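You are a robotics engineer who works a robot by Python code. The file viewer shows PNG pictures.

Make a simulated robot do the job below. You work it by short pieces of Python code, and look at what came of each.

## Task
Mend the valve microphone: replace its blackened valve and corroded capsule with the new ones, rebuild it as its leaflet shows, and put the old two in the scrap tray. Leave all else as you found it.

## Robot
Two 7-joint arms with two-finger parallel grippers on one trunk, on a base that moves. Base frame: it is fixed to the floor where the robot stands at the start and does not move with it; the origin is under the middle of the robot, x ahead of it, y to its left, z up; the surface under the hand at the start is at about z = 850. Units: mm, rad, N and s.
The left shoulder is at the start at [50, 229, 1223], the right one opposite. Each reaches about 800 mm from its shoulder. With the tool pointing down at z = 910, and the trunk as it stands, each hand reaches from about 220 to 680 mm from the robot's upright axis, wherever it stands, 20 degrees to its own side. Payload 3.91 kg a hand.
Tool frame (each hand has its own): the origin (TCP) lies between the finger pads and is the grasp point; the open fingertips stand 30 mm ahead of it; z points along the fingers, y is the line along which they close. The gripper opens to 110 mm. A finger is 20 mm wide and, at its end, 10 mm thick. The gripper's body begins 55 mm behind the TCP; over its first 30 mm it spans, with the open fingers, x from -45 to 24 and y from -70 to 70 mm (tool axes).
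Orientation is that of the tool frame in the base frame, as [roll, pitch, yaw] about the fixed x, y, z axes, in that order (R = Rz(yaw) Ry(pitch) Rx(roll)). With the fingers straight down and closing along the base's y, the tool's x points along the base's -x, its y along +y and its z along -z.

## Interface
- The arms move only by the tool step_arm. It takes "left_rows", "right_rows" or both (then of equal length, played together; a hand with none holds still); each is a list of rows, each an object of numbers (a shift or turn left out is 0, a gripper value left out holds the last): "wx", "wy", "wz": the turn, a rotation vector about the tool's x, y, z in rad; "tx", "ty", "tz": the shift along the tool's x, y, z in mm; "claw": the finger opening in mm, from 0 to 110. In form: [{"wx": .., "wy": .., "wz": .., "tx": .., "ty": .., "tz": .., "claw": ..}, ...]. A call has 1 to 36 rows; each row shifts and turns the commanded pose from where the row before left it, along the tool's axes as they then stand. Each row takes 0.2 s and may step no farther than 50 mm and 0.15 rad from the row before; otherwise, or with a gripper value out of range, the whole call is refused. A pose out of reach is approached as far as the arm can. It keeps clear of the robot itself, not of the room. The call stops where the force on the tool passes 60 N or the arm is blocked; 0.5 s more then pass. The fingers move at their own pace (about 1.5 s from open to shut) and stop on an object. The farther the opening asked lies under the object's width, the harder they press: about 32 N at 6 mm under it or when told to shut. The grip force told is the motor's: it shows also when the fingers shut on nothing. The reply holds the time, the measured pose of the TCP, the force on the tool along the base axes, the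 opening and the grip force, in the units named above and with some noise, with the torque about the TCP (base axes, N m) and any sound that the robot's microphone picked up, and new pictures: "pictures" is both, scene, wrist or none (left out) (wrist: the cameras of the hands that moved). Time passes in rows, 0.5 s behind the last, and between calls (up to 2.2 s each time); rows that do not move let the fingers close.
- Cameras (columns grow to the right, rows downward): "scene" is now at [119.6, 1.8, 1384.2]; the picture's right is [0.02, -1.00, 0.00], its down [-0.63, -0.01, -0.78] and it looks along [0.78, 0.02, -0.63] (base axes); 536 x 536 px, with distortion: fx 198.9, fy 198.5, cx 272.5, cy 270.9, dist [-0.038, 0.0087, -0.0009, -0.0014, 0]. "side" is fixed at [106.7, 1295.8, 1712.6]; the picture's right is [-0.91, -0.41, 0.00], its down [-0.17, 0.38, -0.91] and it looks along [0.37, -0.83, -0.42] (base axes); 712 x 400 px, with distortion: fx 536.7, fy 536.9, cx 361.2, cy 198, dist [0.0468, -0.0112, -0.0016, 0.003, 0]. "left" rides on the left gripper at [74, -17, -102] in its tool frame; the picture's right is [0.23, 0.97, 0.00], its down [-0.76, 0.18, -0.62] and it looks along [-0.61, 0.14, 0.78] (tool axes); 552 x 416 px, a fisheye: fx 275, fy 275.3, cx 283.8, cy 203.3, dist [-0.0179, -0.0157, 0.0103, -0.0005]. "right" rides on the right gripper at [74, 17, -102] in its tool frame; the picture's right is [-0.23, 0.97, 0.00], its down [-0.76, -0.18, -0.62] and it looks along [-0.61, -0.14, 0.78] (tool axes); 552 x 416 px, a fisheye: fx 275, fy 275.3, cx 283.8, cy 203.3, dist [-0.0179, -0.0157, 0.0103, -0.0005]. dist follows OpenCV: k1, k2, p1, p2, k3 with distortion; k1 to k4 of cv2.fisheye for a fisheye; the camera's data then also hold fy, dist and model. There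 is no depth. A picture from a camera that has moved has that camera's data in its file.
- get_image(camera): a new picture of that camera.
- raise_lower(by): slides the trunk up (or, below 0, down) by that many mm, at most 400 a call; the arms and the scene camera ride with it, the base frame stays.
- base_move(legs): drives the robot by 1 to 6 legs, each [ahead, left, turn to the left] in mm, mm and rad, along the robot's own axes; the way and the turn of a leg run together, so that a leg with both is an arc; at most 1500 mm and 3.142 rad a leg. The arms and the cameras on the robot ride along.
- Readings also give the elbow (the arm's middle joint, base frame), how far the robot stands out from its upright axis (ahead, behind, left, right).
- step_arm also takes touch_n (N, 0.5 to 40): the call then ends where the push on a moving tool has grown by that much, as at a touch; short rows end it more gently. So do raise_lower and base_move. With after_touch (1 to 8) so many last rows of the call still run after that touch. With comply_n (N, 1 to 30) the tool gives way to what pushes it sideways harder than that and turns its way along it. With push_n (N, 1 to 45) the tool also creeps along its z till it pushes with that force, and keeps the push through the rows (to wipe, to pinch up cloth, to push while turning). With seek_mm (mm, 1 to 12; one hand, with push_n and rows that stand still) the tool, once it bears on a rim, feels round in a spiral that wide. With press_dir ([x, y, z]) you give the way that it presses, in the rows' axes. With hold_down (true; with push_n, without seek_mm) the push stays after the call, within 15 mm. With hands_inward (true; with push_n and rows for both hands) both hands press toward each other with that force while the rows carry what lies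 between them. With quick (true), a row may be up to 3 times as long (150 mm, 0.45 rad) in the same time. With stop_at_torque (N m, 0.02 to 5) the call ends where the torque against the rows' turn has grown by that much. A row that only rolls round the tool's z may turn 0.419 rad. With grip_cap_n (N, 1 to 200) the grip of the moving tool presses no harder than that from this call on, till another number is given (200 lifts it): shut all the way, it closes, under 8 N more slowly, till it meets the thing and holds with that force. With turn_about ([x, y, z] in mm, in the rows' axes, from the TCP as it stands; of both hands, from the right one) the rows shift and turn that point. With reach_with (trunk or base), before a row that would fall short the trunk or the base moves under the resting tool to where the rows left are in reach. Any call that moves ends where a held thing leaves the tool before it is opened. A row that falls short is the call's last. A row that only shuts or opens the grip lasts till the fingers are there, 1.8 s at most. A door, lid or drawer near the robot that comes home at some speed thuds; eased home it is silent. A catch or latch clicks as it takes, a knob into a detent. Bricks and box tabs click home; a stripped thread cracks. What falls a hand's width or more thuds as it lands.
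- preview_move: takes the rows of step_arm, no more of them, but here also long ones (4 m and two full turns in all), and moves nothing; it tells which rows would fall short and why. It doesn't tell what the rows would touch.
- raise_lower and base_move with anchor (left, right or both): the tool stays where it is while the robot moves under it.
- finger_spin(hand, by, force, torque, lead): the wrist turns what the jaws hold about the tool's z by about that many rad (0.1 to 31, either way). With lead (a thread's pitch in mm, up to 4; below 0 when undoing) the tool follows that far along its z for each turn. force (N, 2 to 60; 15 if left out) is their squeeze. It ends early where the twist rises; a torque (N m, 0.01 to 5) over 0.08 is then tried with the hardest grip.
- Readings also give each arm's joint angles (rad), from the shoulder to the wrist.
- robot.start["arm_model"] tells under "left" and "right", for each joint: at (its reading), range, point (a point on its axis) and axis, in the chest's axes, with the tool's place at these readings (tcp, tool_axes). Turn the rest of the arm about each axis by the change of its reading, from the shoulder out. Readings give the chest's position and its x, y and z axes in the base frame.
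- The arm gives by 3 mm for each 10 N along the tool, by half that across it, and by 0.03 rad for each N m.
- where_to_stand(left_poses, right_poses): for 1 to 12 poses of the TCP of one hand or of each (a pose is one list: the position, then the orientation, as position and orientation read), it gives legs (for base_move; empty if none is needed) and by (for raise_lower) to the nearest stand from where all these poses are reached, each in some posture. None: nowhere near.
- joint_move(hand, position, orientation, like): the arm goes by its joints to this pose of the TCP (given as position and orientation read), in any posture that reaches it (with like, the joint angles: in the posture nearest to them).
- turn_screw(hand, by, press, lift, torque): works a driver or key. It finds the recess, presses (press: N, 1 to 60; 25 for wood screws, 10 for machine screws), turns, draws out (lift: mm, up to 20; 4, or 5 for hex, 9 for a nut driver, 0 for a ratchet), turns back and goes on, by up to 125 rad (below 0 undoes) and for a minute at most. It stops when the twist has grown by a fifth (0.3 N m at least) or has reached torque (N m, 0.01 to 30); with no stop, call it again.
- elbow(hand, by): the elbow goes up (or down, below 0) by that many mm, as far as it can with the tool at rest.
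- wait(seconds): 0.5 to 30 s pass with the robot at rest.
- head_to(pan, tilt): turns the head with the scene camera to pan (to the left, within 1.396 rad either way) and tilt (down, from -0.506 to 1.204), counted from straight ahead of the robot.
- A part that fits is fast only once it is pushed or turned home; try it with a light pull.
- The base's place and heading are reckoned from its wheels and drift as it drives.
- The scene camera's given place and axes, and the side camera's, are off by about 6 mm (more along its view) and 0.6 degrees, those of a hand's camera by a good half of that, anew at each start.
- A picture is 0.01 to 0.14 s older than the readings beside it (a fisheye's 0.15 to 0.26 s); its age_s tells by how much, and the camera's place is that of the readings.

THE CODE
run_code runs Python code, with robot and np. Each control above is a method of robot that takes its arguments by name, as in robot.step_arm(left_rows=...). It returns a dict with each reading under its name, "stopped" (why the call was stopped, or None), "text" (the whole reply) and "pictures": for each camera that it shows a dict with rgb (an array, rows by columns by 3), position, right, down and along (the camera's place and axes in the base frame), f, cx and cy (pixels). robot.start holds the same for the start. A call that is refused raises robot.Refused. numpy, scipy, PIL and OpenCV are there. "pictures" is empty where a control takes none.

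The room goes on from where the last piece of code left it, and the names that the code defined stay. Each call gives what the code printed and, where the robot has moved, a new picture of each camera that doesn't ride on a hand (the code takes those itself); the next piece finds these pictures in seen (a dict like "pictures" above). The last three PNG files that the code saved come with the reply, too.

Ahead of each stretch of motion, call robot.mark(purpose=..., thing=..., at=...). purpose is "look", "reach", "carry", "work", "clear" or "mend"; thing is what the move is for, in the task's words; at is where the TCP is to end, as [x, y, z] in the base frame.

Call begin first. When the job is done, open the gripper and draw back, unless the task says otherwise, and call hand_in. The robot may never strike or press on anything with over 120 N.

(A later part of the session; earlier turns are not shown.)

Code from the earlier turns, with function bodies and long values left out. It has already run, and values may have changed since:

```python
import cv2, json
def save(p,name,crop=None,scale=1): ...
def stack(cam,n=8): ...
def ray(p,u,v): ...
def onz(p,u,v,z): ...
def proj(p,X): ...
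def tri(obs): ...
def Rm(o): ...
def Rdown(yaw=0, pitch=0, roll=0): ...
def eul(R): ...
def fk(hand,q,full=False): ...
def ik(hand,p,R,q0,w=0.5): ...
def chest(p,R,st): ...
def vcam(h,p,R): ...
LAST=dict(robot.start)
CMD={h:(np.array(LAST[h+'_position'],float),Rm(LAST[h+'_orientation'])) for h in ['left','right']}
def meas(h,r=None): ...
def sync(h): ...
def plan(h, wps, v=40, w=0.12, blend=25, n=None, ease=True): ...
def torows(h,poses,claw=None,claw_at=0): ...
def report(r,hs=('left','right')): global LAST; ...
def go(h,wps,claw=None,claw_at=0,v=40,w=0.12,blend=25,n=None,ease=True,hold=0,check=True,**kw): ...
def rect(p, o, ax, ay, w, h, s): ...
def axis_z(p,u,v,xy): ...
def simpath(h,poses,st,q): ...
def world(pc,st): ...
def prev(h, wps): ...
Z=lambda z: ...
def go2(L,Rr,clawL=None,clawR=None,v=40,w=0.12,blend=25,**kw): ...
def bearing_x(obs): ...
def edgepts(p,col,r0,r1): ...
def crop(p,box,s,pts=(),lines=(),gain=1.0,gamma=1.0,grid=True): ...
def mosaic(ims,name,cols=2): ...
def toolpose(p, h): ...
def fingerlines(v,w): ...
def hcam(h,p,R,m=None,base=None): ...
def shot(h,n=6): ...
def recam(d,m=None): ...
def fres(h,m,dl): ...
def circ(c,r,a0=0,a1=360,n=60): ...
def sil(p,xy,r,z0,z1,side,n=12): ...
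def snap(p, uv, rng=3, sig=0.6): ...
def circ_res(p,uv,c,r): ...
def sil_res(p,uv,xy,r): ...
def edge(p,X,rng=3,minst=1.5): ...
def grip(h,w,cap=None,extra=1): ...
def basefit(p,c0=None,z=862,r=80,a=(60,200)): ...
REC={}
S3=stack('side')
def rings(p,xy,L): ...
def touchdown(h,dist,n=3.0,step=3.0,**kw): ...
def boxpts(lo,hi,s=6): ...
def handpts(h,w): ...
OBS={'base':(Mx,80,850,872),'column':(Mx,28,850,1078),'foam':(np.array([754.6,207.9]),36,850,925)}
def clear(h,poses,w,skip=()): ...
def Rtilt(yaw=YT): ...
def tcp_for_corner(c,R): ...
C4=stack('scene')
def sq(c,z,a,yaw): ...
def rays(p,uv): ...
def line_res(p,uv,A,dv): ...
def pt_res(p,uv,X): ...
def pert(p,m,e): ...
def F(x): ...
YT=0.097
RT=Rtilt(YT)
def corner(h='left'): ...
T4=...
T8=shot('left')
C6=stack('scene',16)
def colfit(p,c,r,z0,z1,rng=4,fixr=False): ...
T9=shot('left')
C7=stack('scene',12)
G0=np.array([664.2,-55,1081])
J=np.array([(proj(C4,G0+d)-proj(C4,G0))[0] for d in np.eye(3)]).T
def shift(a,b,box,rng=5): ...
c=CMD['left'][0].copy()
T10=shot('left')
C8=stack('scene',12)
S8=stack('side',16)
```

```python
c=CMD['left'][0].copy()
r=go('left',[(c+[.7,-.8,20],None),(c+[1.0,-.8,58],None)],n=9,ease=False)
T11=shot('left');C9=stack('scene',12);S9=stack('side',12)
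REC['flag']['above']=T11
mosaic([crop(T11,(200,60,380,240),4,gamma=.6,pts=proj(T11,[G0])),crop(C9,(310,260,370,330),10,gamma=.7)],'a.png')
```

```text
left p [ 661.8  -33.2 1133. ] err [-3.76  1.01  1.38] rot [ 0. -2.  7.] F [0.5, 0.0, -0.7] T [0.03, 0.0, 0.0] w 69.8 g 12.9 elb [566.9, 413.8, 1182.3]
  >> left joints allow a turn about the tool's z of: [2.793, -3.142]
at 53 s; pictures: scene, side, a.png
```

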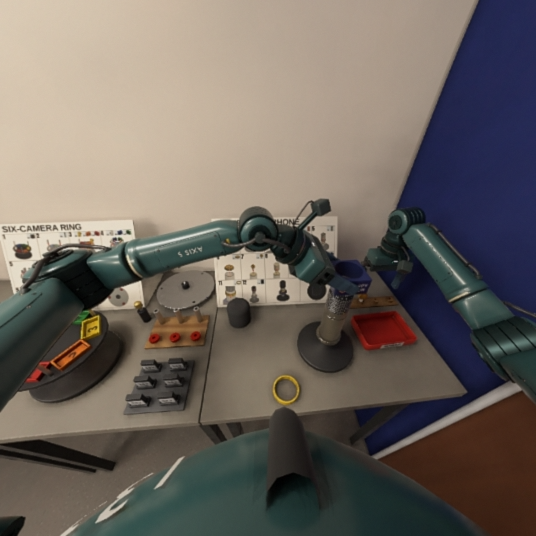

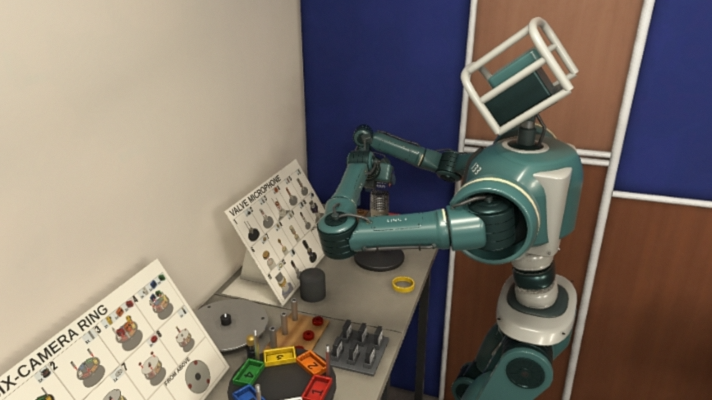

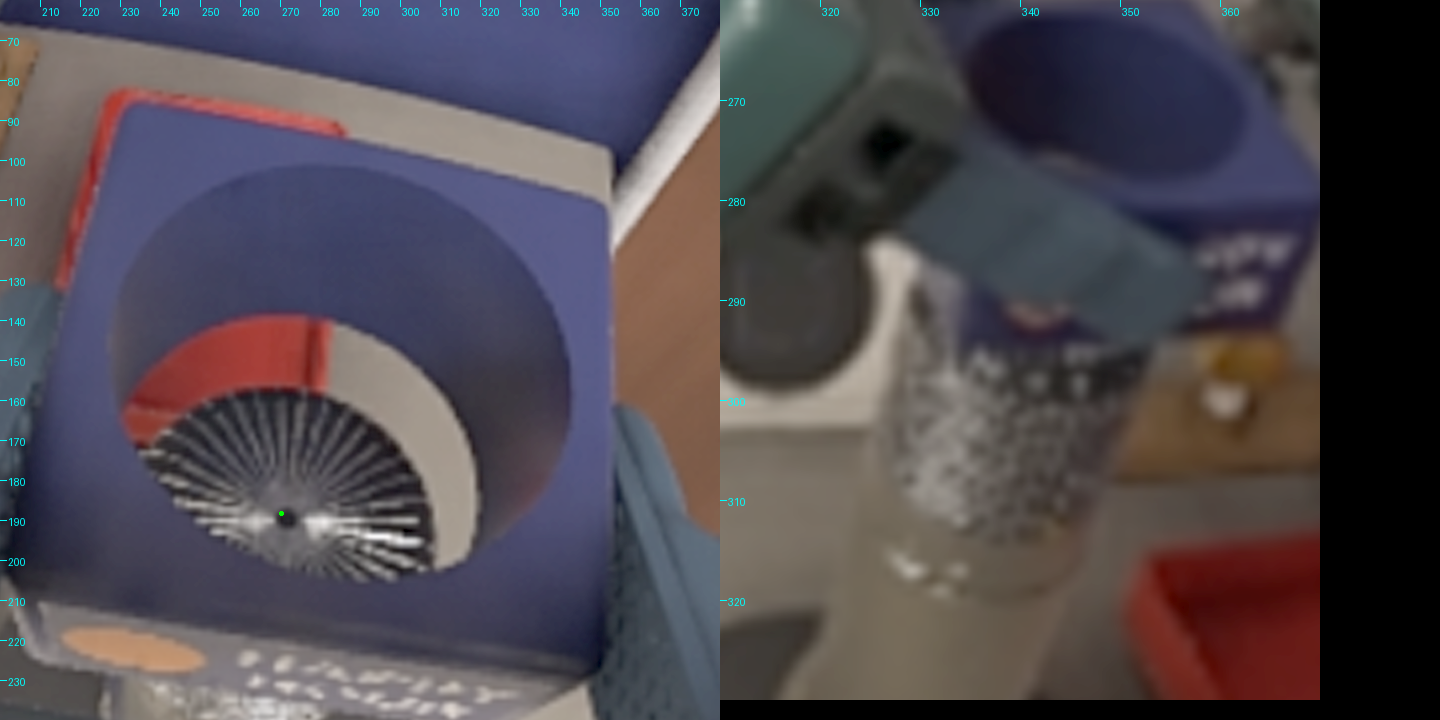

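```python
print('grille',onz(T11,271.5,189.3,1081.5))
del OBS['flag']
sync('left');c=CMD['left'][0].copy()
tg=tcp_for_corner([640,88,872],RT)
wps=[(c+[-10,85,0],RT),(tg+Z(70),RT),(tg,RT)]
print(clear('left',plan('left',wps,n=40,blend=40),86))
r=go('left',wps,blend=40)
r=touchdown('left',20,n=2.5,step=2.5);print(corner())
REC['flag']['tab']=meas('left');REC['flag']['timg']=shot('left')
crop(REC['flag']['timg'],(170,40,400,260),3,gamma=.7).save('a.png')
```

```text
grille [ 663.34  -54.37 1081.5 ]
{('body', 'foam'): 19.7, ('fing', 'table'): 22.0, ('fing', 'ring'): 20.5}
left p [638.7 105.8 895.8] err [ 0.62 -1.95 -0.82] rot [ 0. -4. -4.] F [0.3, -0.1, -1.2] T [0.02, -0.01, 0.0] w 69.8 g 12.1 elb [459.9, 509.5, 1065.3]
  >> left joints allow a turn about the tool's z of: [2.094, -5.934]
STOPPED: stopped in row 7 (left hand): the force on the tool changed by as much as was asked; the commanded pose now lies on the row's line, as far along as the tool got
left p [640.6 106.4 884.5] err [ 2.52 -1.35  7.88] rot [ 0. -4. -3.] F [-0.1, 0.1, 0.0] T [-0.04, 0.02, -0.03] w 69.8 g 12.5 elb [460.7, 505.6, 1059.2]
  >> left joints allow a turn about the tool's z of: [1.92, -5.934] | stopped in row 7 (left hand): the force on the tool changed by as much as was asked; the commanded pose now lies on the row's line, as far along as the tool got
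[642.57  86.66 859.88]
at 57 s; pictures: scene, side, a.png
```

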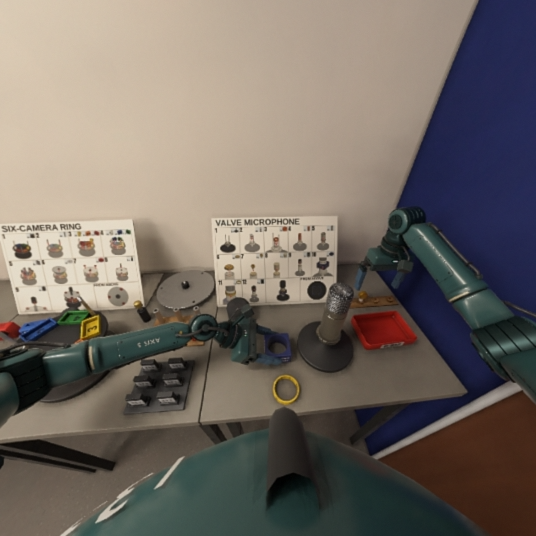

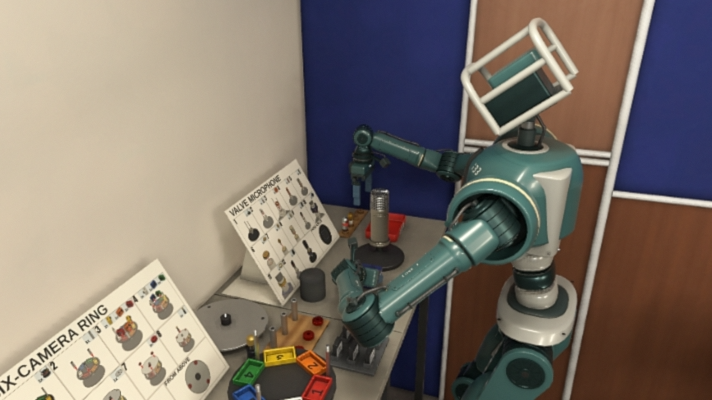

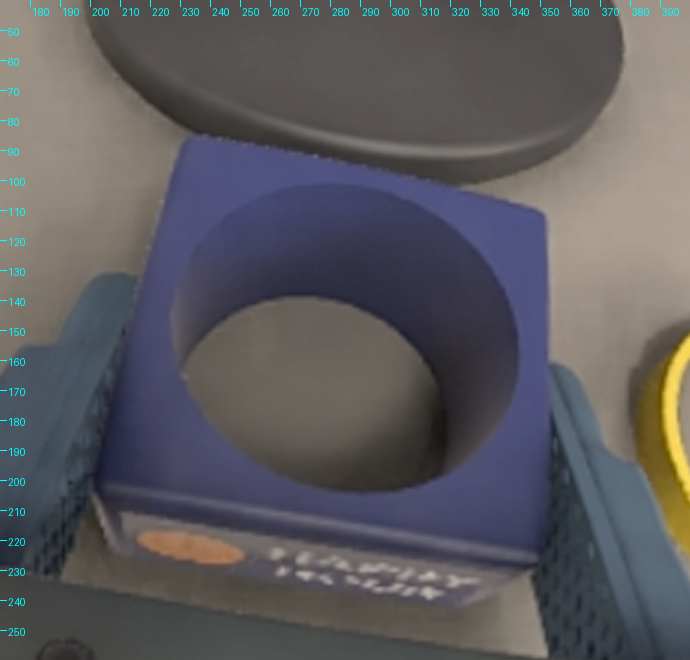

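```python
RV=Rdown(YT+np.pi/2)
OBS['flag']=(np.array([643.5,86.]),42,850,895)
Mx=np.array([663.8,-54.2]);M3=np.array([*Mx,0.])
c=CMD['left'][0].copy()
wps=[(c+Z(60),RT),(np.array([650,60,1100]),Rdown(YT+np.pi/2,-0.45)),(M3+[0,15,1135],RV),(M3+Z(1118),RV)]
print(clear('left',plan('left',wps,n=60,blend=40),80))
print(prev('left',wps+[(M3+Z(1062),RV),(M3+Z(1140),RV),([750,115,1100],RV),([750,115,900],RV),([700,115,1100],RV),(M3+Z(1100),RV),(M3+Z(960),RV),(M3+Z(1110),RV),([770,20,1100],RV),([770,20,925],RV),([540,-30,1050],RV),([540,-30,890],RV)]))
robot.mark(purpose='clear',thing='flag',at=(c+Z(60)).tolist())
r=grip('left',84,extra=0);REC['flag']['oimg']=shot('left')
robot.mark(purpose='reach',thing='grille',at=(M3+Z(1062)).tolist())
r=go('left',wps,blend=40,claw=72,claw_at=5)
V1=shot('left');save(V1,'l.png',scale=2)
```

```text
{('body', 'foam'): 17.1, ('fing', 'table'): 11.8, ('fing', 'column'): 15.9, ('fing', 'ring'): 23.5, ('fing', 'flag'): -3.0}
every row is in reach
left p [639.9 106.2 885.1] err [-0.7 -0.2  0.6] rot [-0.  1. -2.] F [1.1, -0.3, 0.3] T [0.0, 0.03, 0.02] w 83.6 g 0.1 elb [460.7, 505.6, 1059.2]
  >> left joints allow a turn about the tool's z of: [1.92, -5.934]
left p [ 663.8  -53.  1118. ] err [0.  1.2 0. ] rot [-0.  5.  4.] F [0.2, -0.4, 1.4] T [0.0, -0.03, -0.02] w 71.6 g 0.0 elb [568.5, 228.5, 1277.5]
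  >> left joints allow a turn about the tool's z of: [2.793, -3.142]
at 61 s; pictures: scene, side, l.png
```

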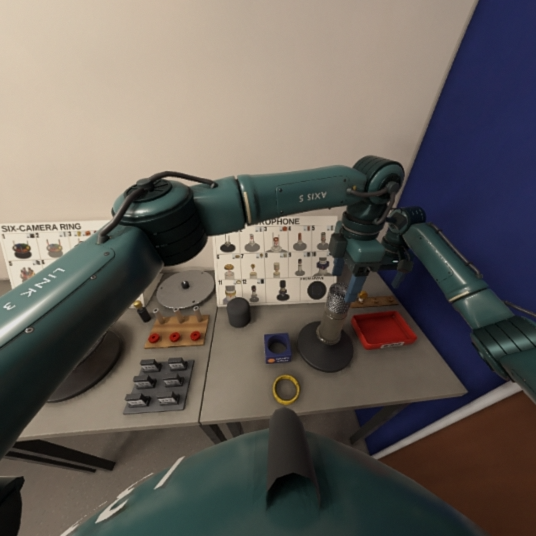

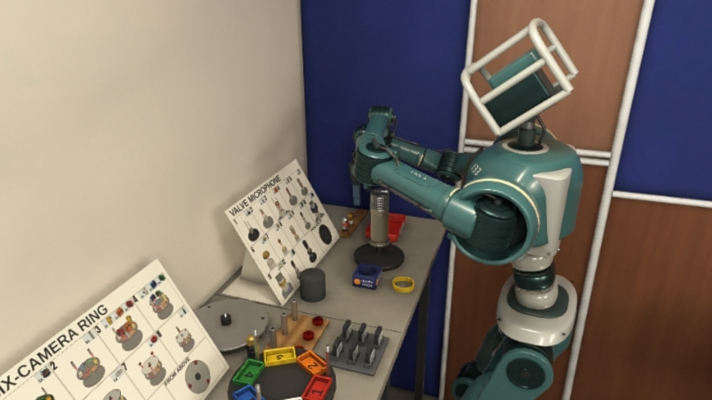

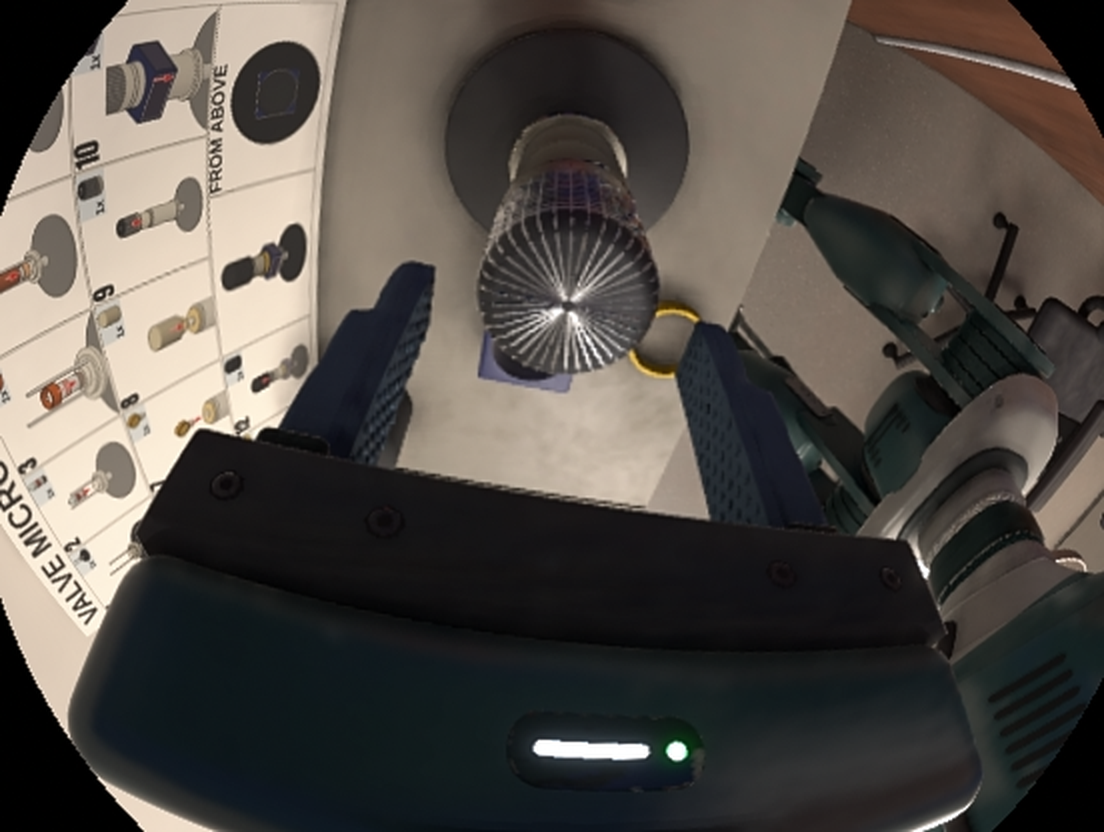

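```python
print(onz(V1,284,153,1081.5),basefit(V1,a=(-170,10)))
r=go('left',[(M3+[0,-.5,1068],RV)],v=22,claw=66)
V2=shot('left');print(colfit(V2,Mx,27,1045,1068))
r=grip('left',0,cap=15,extra=1)
V3=shot('left');REC['grille']=dict(mic=meas('left'),img=V3,w=r['left_gripper_width'])
robot.mark(purpose='carry',thing='grille',at=[750,115,903])
c=CMD['left'][0].copy()
r=go('left',[(c+Z(12),None)],n=4,ease=False,touch_n=10)
V4=shot('left');C10=stack('scene',12);S10=stack('side',12)
mosaic([crop(V3,(200,30,380,240),3.4,gamma=.7),crop(V4,(200,30,380,240),3.4,gamma=.7),crop(C10,(310,280,370,335),11,gamma=.7),crop(S10,(362,193,398,228),18,gamma=.8)],'a.png')
```

```text
[ 662.32  -54.78 1081.5 ] (array([663.99, -58.22]), np.float64(1.251657446331679), 40)
left p [ 663.6  -54.  1066.5] err [-0.2  0.7 -1.5] rot [-0.  5.  4.] F [0.1, -0.2, 0.4] T [-0.01, 0.01, 0.03] w 66.0 g 0.1 elb [571.5, 231.9, 1252.9]
  >> left joints allow a turn about the tool's z of: [2.793, -3.142]
(np.float64(0.5560086988036979), np.float64(0.16884098871576114), 12, 12)
left p [ 663.6  -54.  1066.2] err [-0.2  0.7 -1.8] rot [-0.  5.  4.] F [-0.3, 0.6, 1.0] T [0.0, 0.0, 0.01] w 53.8 g 12.5 elb [571.5, 231.9, 1252.9]
  >> left joints allow a turn about the tool's z of: [2.793, -3.142]
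left p [ 663.4  -52.4 1080.1] err [-0.4  2.3  0.1] rot [-2.  4.  4.] F [-0.2, 0.1, -1.1] T [-0.02, 0.01, -0.05] w 53.8 g 12.6 elb [570.2, 232.8, 1261.6]
  >> left joints allow a turn about the tool's z of: [2.793, -3.142]
at 65 s; pictures: scene, side, a.png
```

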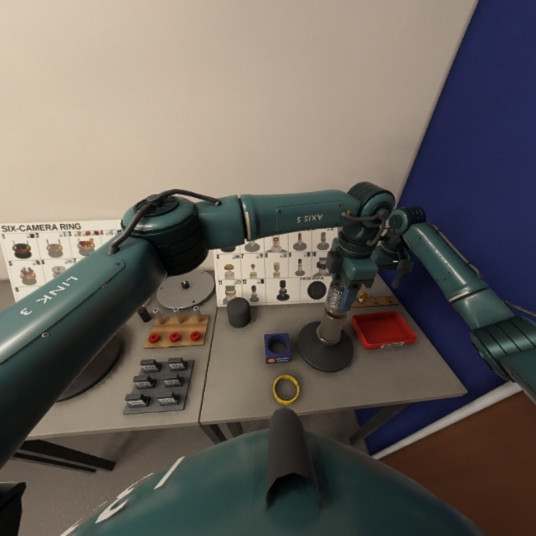

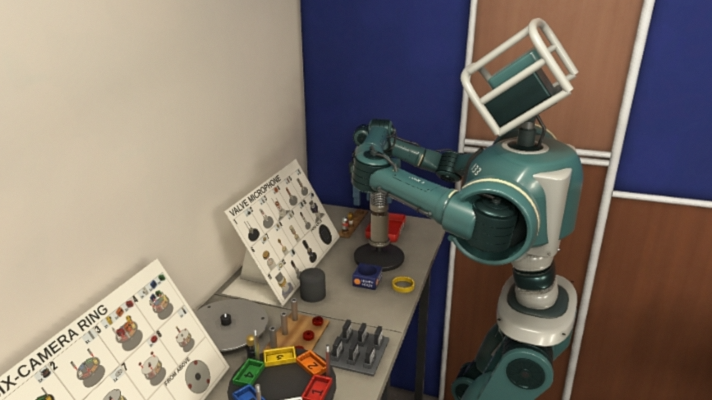

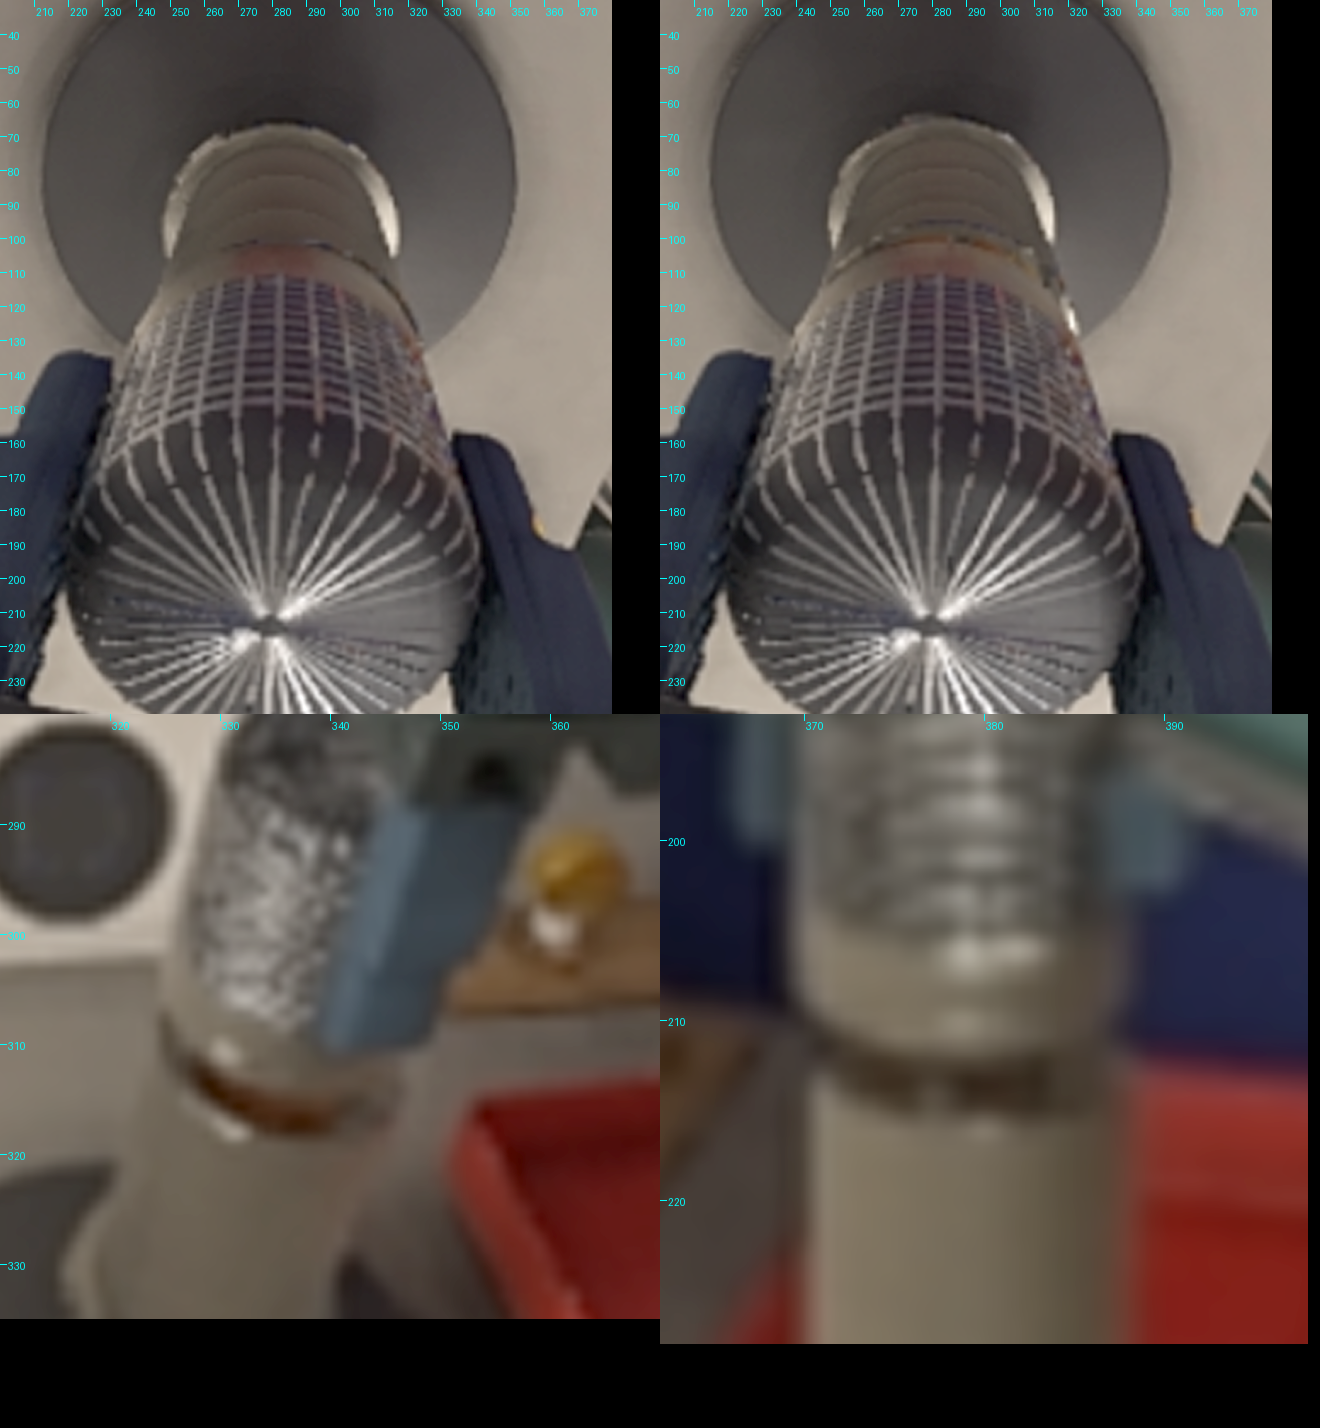

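```python
robot.mark(purpose='mend',thing='deck',at=[663.6,-54,1066])
r=touchdown('left',20,n=4,step=2,grip_cap_n=30)
V5=shot('left');C11=stack('scene',12);S11=stack('side',12)
mosaic([crop(V3,(200,30,380,240),3.4,gamma=.7),crop(V5,(200,30,380,240),3.4,gamma=.7),crop(C11,(310,280,370,335),11,gamma=.7),crop(S11,(362,193,398,228),18,gamma=.8)],'a.png')
```

```text
STOPPED: stopped in row 7 (left hand): the force on the tool changed by as much as was asked; the commanded pose now lies on the row's line, as far along as the tool got
left p [ 662.9  -53.8 1070.1] err [-0.9  0.9 10.1] rot [-2.  4.  4.] F [-0.6, 0.1, 1.4] T [-0.01, 0.01, -0.01] w 53.6 g 31.1 elb [571.1, 233.3, 1258.0]
  >> left joints allow a turn about the tool's z of: [2.793, -3.142] | stopped in row 7 (left hand): the force on the tool changed by as much as was asked; the commanded pose now lies on the row's line, as far along as the tool got
at 67 s; pictures: scene, side, a.png
```

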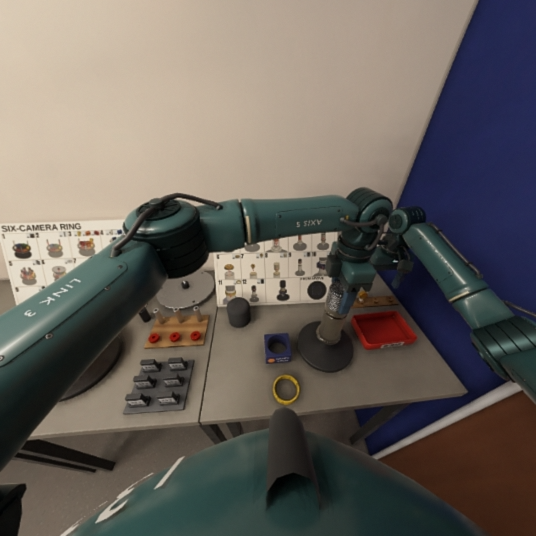

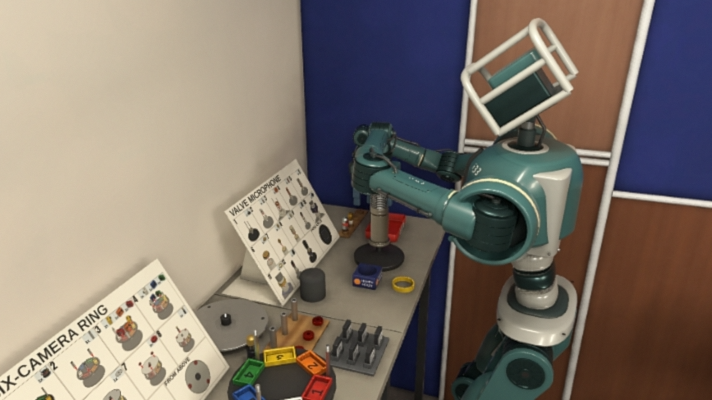

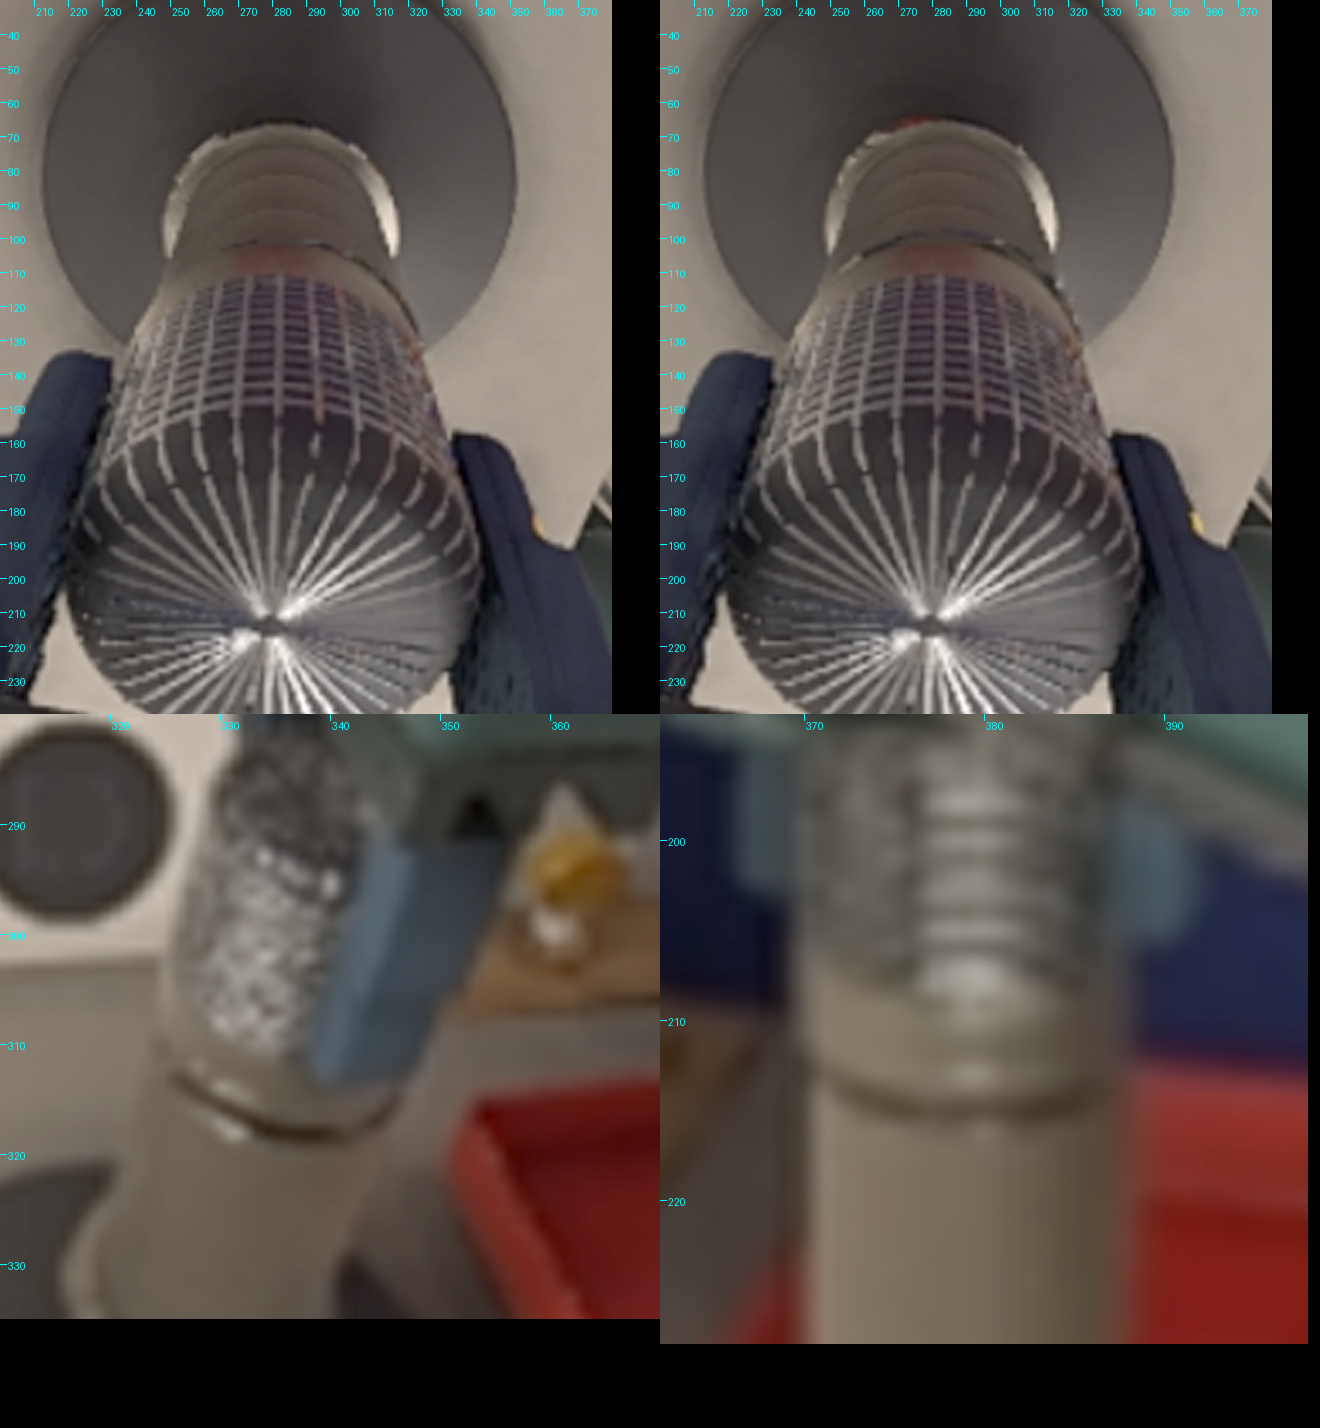

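```python
mosaic([crop(p,(240,58,330,138),8,gamma=.7,lines=[proj(p,circ((*Mx,1011.4),27,170,370))]) for p in (V2,V3,V4,V5)],'a.png')
for p in (V1,V2,V3,V4,V5):
    print(p['tcp'],basefit(p,c0=Mx+[0,-2],z=862,r=80,a=(-60,0)),basefit(p,z=862,r=80,a=(180,240)))
```

```text
[ 663.8  -53.  1118. ] (array([665.21, -56.67]), np.float64(1.099995134007839), 40) (array([662.49, -55.1 ]), np.float64(0.19194136591036415), 40)
[ 663.6  -54.  1066.5] (array([665.13, -55.55]), np.float64(1.223339886933395), 40) (array([662.92, -53.44]), np.float64(0.1429478930267428), 40)
[ 663.6  -54.  1066.2] (array([663.91, -56.72]), np.float64(1.1207702126082737), 40) (array([662.88, -53.43]), np.float64(0.16594369045511095), 40)
[ 663.4  -52.4 1080.1] (array([666.84, -52.74]), np.float64(1.0447997134720426), 40) (array([661.39, -51.69]), np.float64(0.17242834278971061), 40)
[ 662.9  -53.8 1070.1] (array([665.12, -55.42]), np.float64(1.1356869939427403), 40) (array([662.27, -53.74]), np.float64(0.1584415104052142), 40)
at 67 s; pictures: a.png
```

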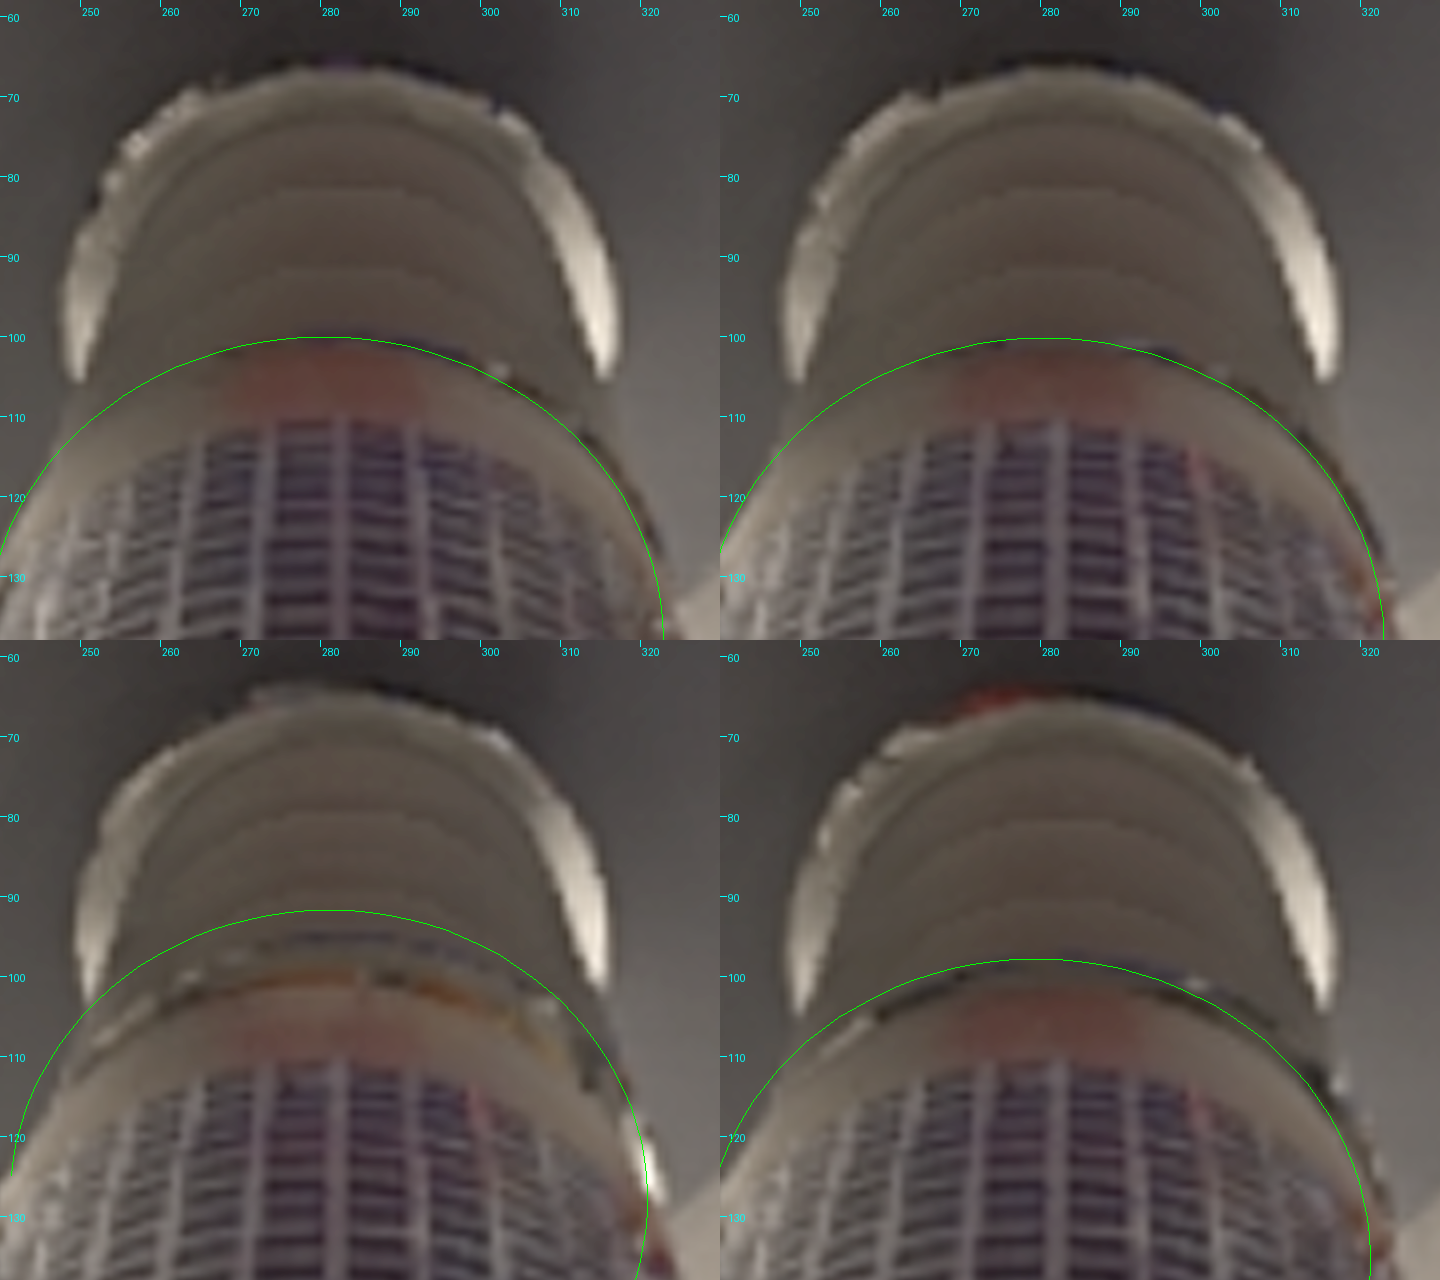

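```python
def push(h,d,n,N,hold=4,**kw):
    R=CMD[h][1];t=R.T@np.array(d,float)/max(n,1)
    rows=[dict(tx=float(t[0]),ty=float(t[1]),tz=float(t[2]))]*n+[dict()]*hold
    r=robot.step_arm(**{h+'_rows':rows},push_n=N,**kw);report(r,[h]);sync(h);return r
r=push('left',[-1.3,-.4,0],4,5,hold=4)
V6=shot('left');C11=stack('scene',12);S11=stack('side',12)
mosaic([crop(p,(240,58,330,138),8,gamma=.7,lines=[proj(p,circ((*Mx,1011.4),27,170,370))]) for p in (V3,V6)]+[crop(C11,(310,280,370,335),11,gamma=.7),crop(S11,(362,193,398,228),18,gamma=.8)],'a.png')
```

```text
left p [ 662.4  -54.5 1066.5] err [-0.5 -0.7 -3.6] rot [ 0. -1.  0.] F [-0.3, 1.0, 3.8] T [0.02, 0.0, -0.04] w 53.6 g 31.0 elb [573.4, 232.3, 1253.2]
  >> left joints allow a turn about the tool's z of: [2.793, -3.142]
at 69 s; pictures: scene, side, a.png
```

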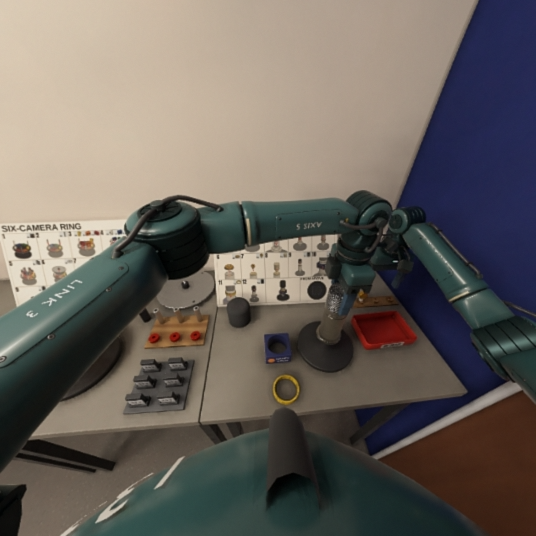

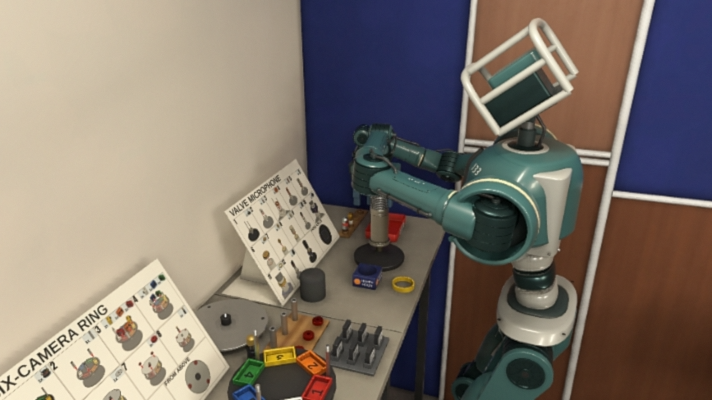

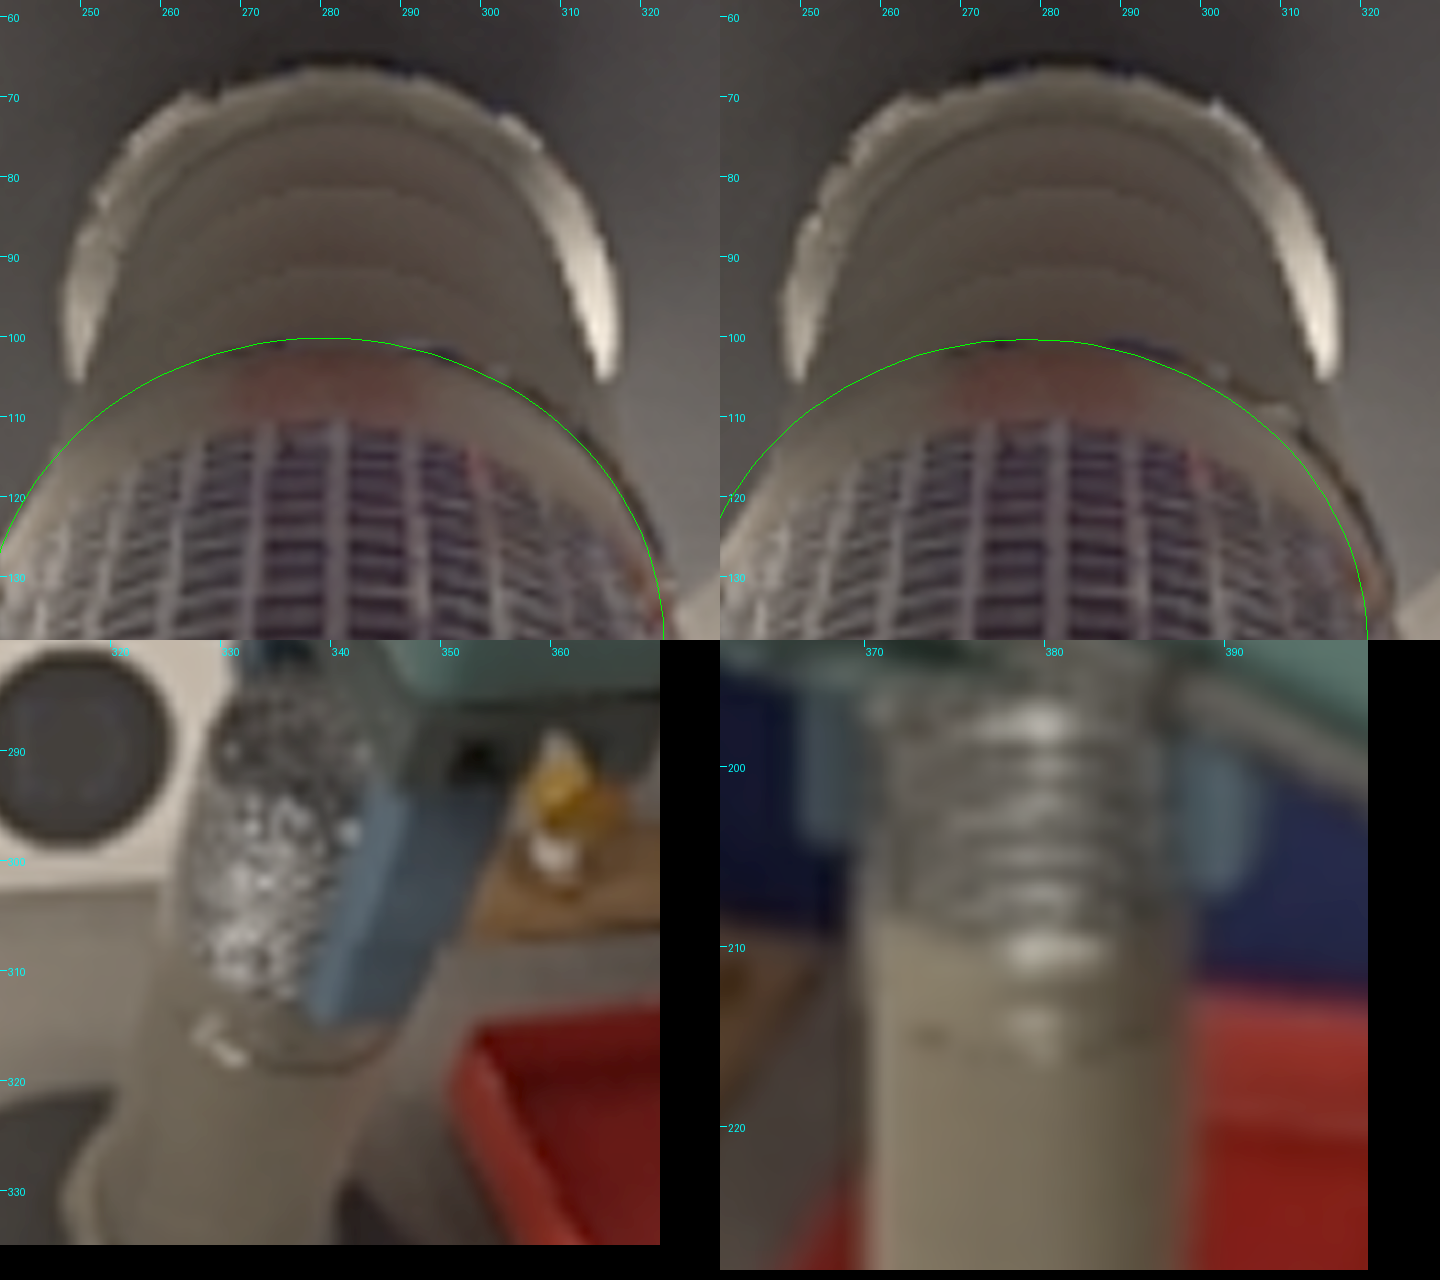

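```python
r=push('left',[0,0,0],0,18,hold=8)
V7=shot('left');C11=stack('scene',12);S11=stack('side',12)
mosaic([crop(p,(240,58,330,138),8,gamma=.7,lines=[proj(p,circ((*Mx,1011.4),27,170,370))]) for p in (V6,V7)]+[crop(C11,(310,280,370,335),11,gamma=.7),crop(S11,(362,193,398,228),18,gamma=.8)],'a.png')
```

```text
left p [ 662.8  -53.6 1065.1] err [ 0.4  0.9 -1.4] rot [ 1. -5.  1.] F [-0.5, 0.9, 17.0] T [0.13, 0.03, -0.02] w 53.6 g 31.5 elb [572.0, 233.0, 1250.7]
  >> left joints allow a turn about the tool's z of: [2.793, -3.142]
at 71 s; pictures: scene, side, a.png
```

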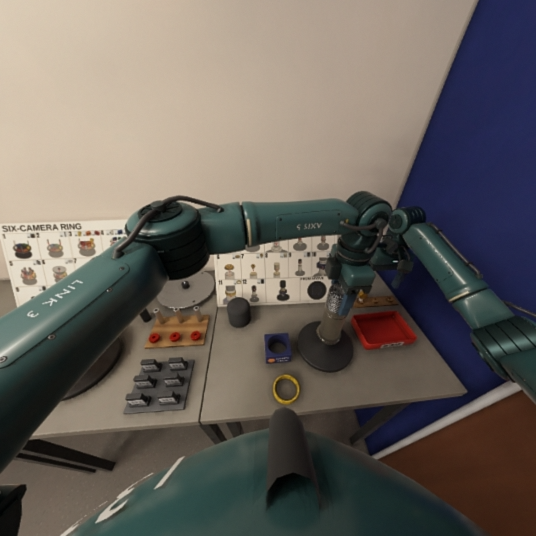

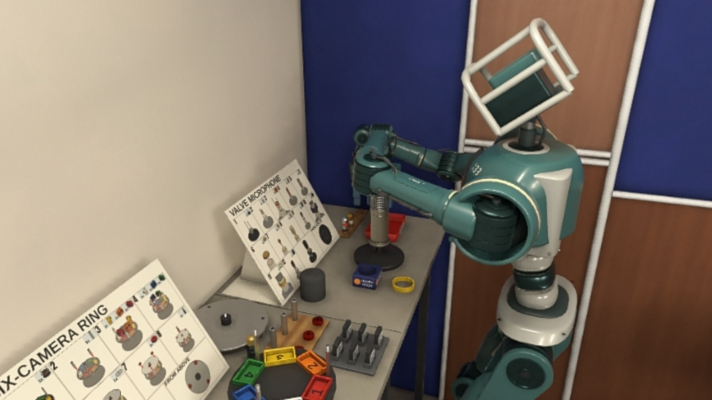

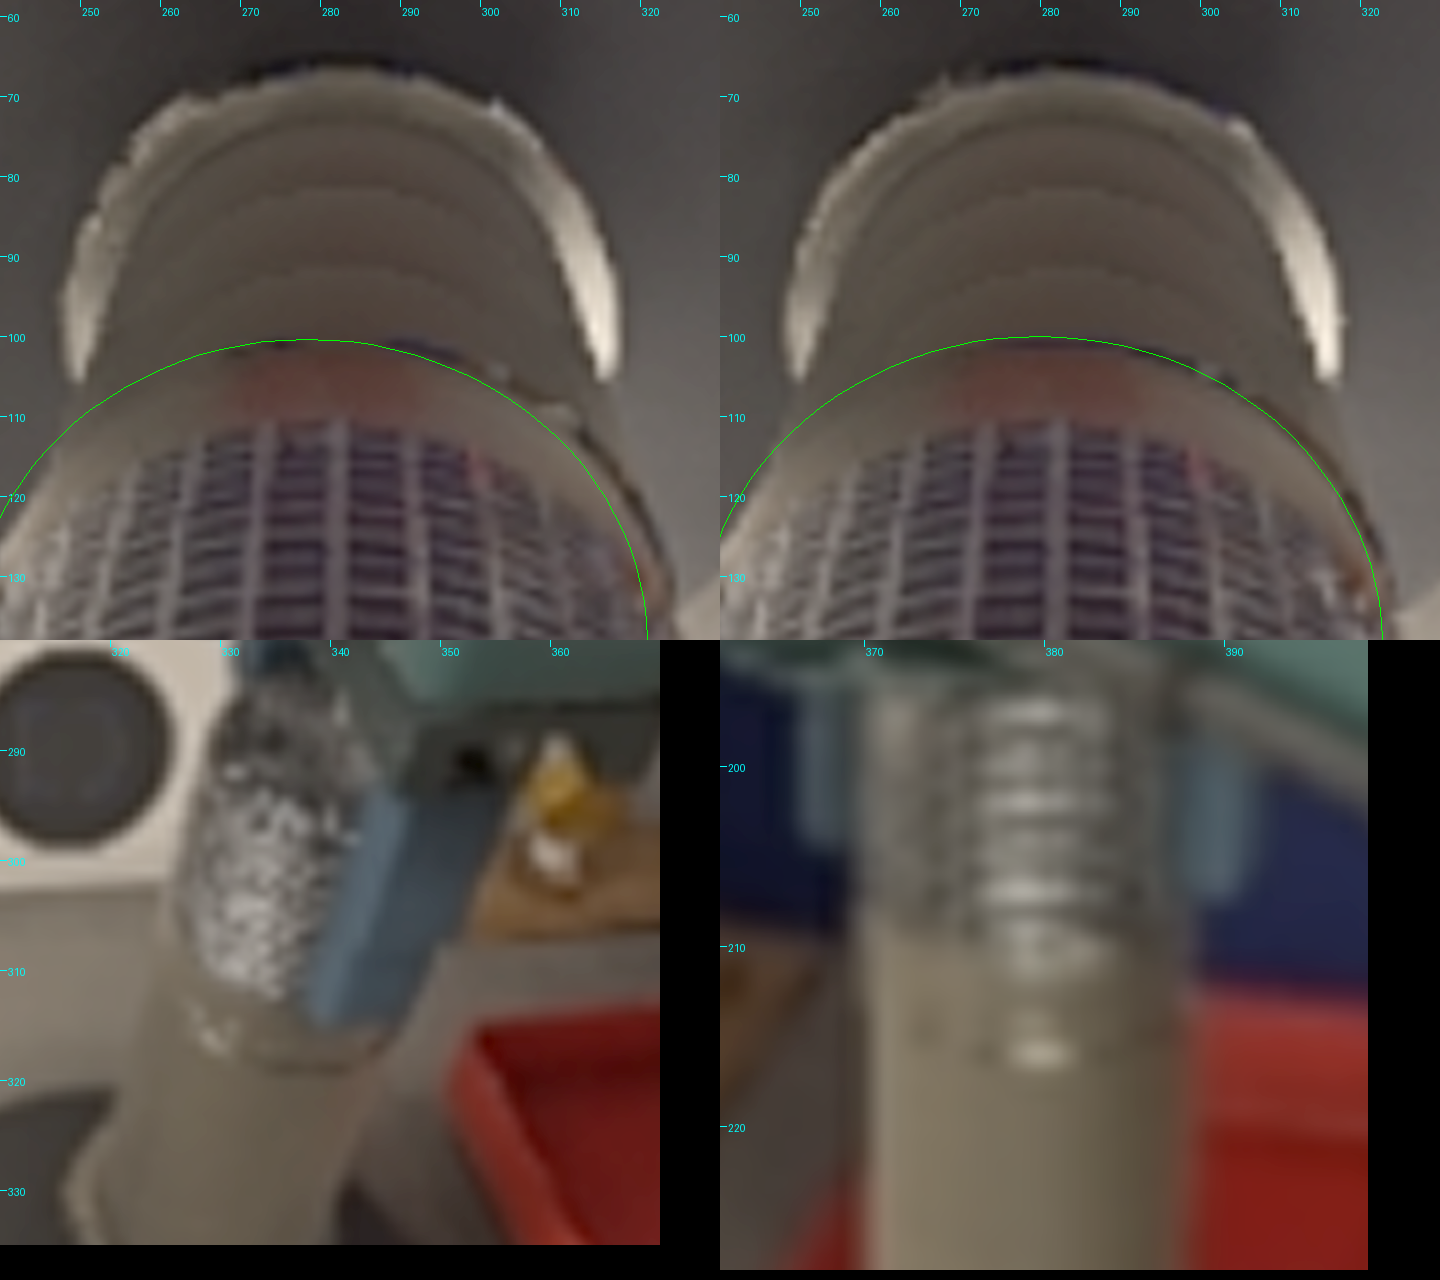

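```python
r=push('left',[-1.2,-.3,0],3,28,hold=6)
V8=shot('left');C11=stack('scene',12);S11=stack('side',16)
mosaic([crop(p,(240,58,330,138),8,gamma=.7,lines=[proj(p,circ((*Mx,1011.4),27,170,370))]) for p in (V7,V8)]+[crop(C11,(310,280,370,335),11,gamma=.7),crop(S11,(362,193,398,228),18,gamma=.8)],'a.png')
```

```text
left p [ 662.5  -53.9 1064.8] err [-0.3 -0.3 -0.3] rot [-2. -5.  2.] F [0.8, 3.4, 25.8] T [0.1, -0.02, -0.05] w 53.6 g 31.1 elb [572.0, 233.0, 1250.7]
  >> left joints allow a turn about the tool's z of: [2.793, -3.142]
at 73 s; pictures: scene, side, a.png
```

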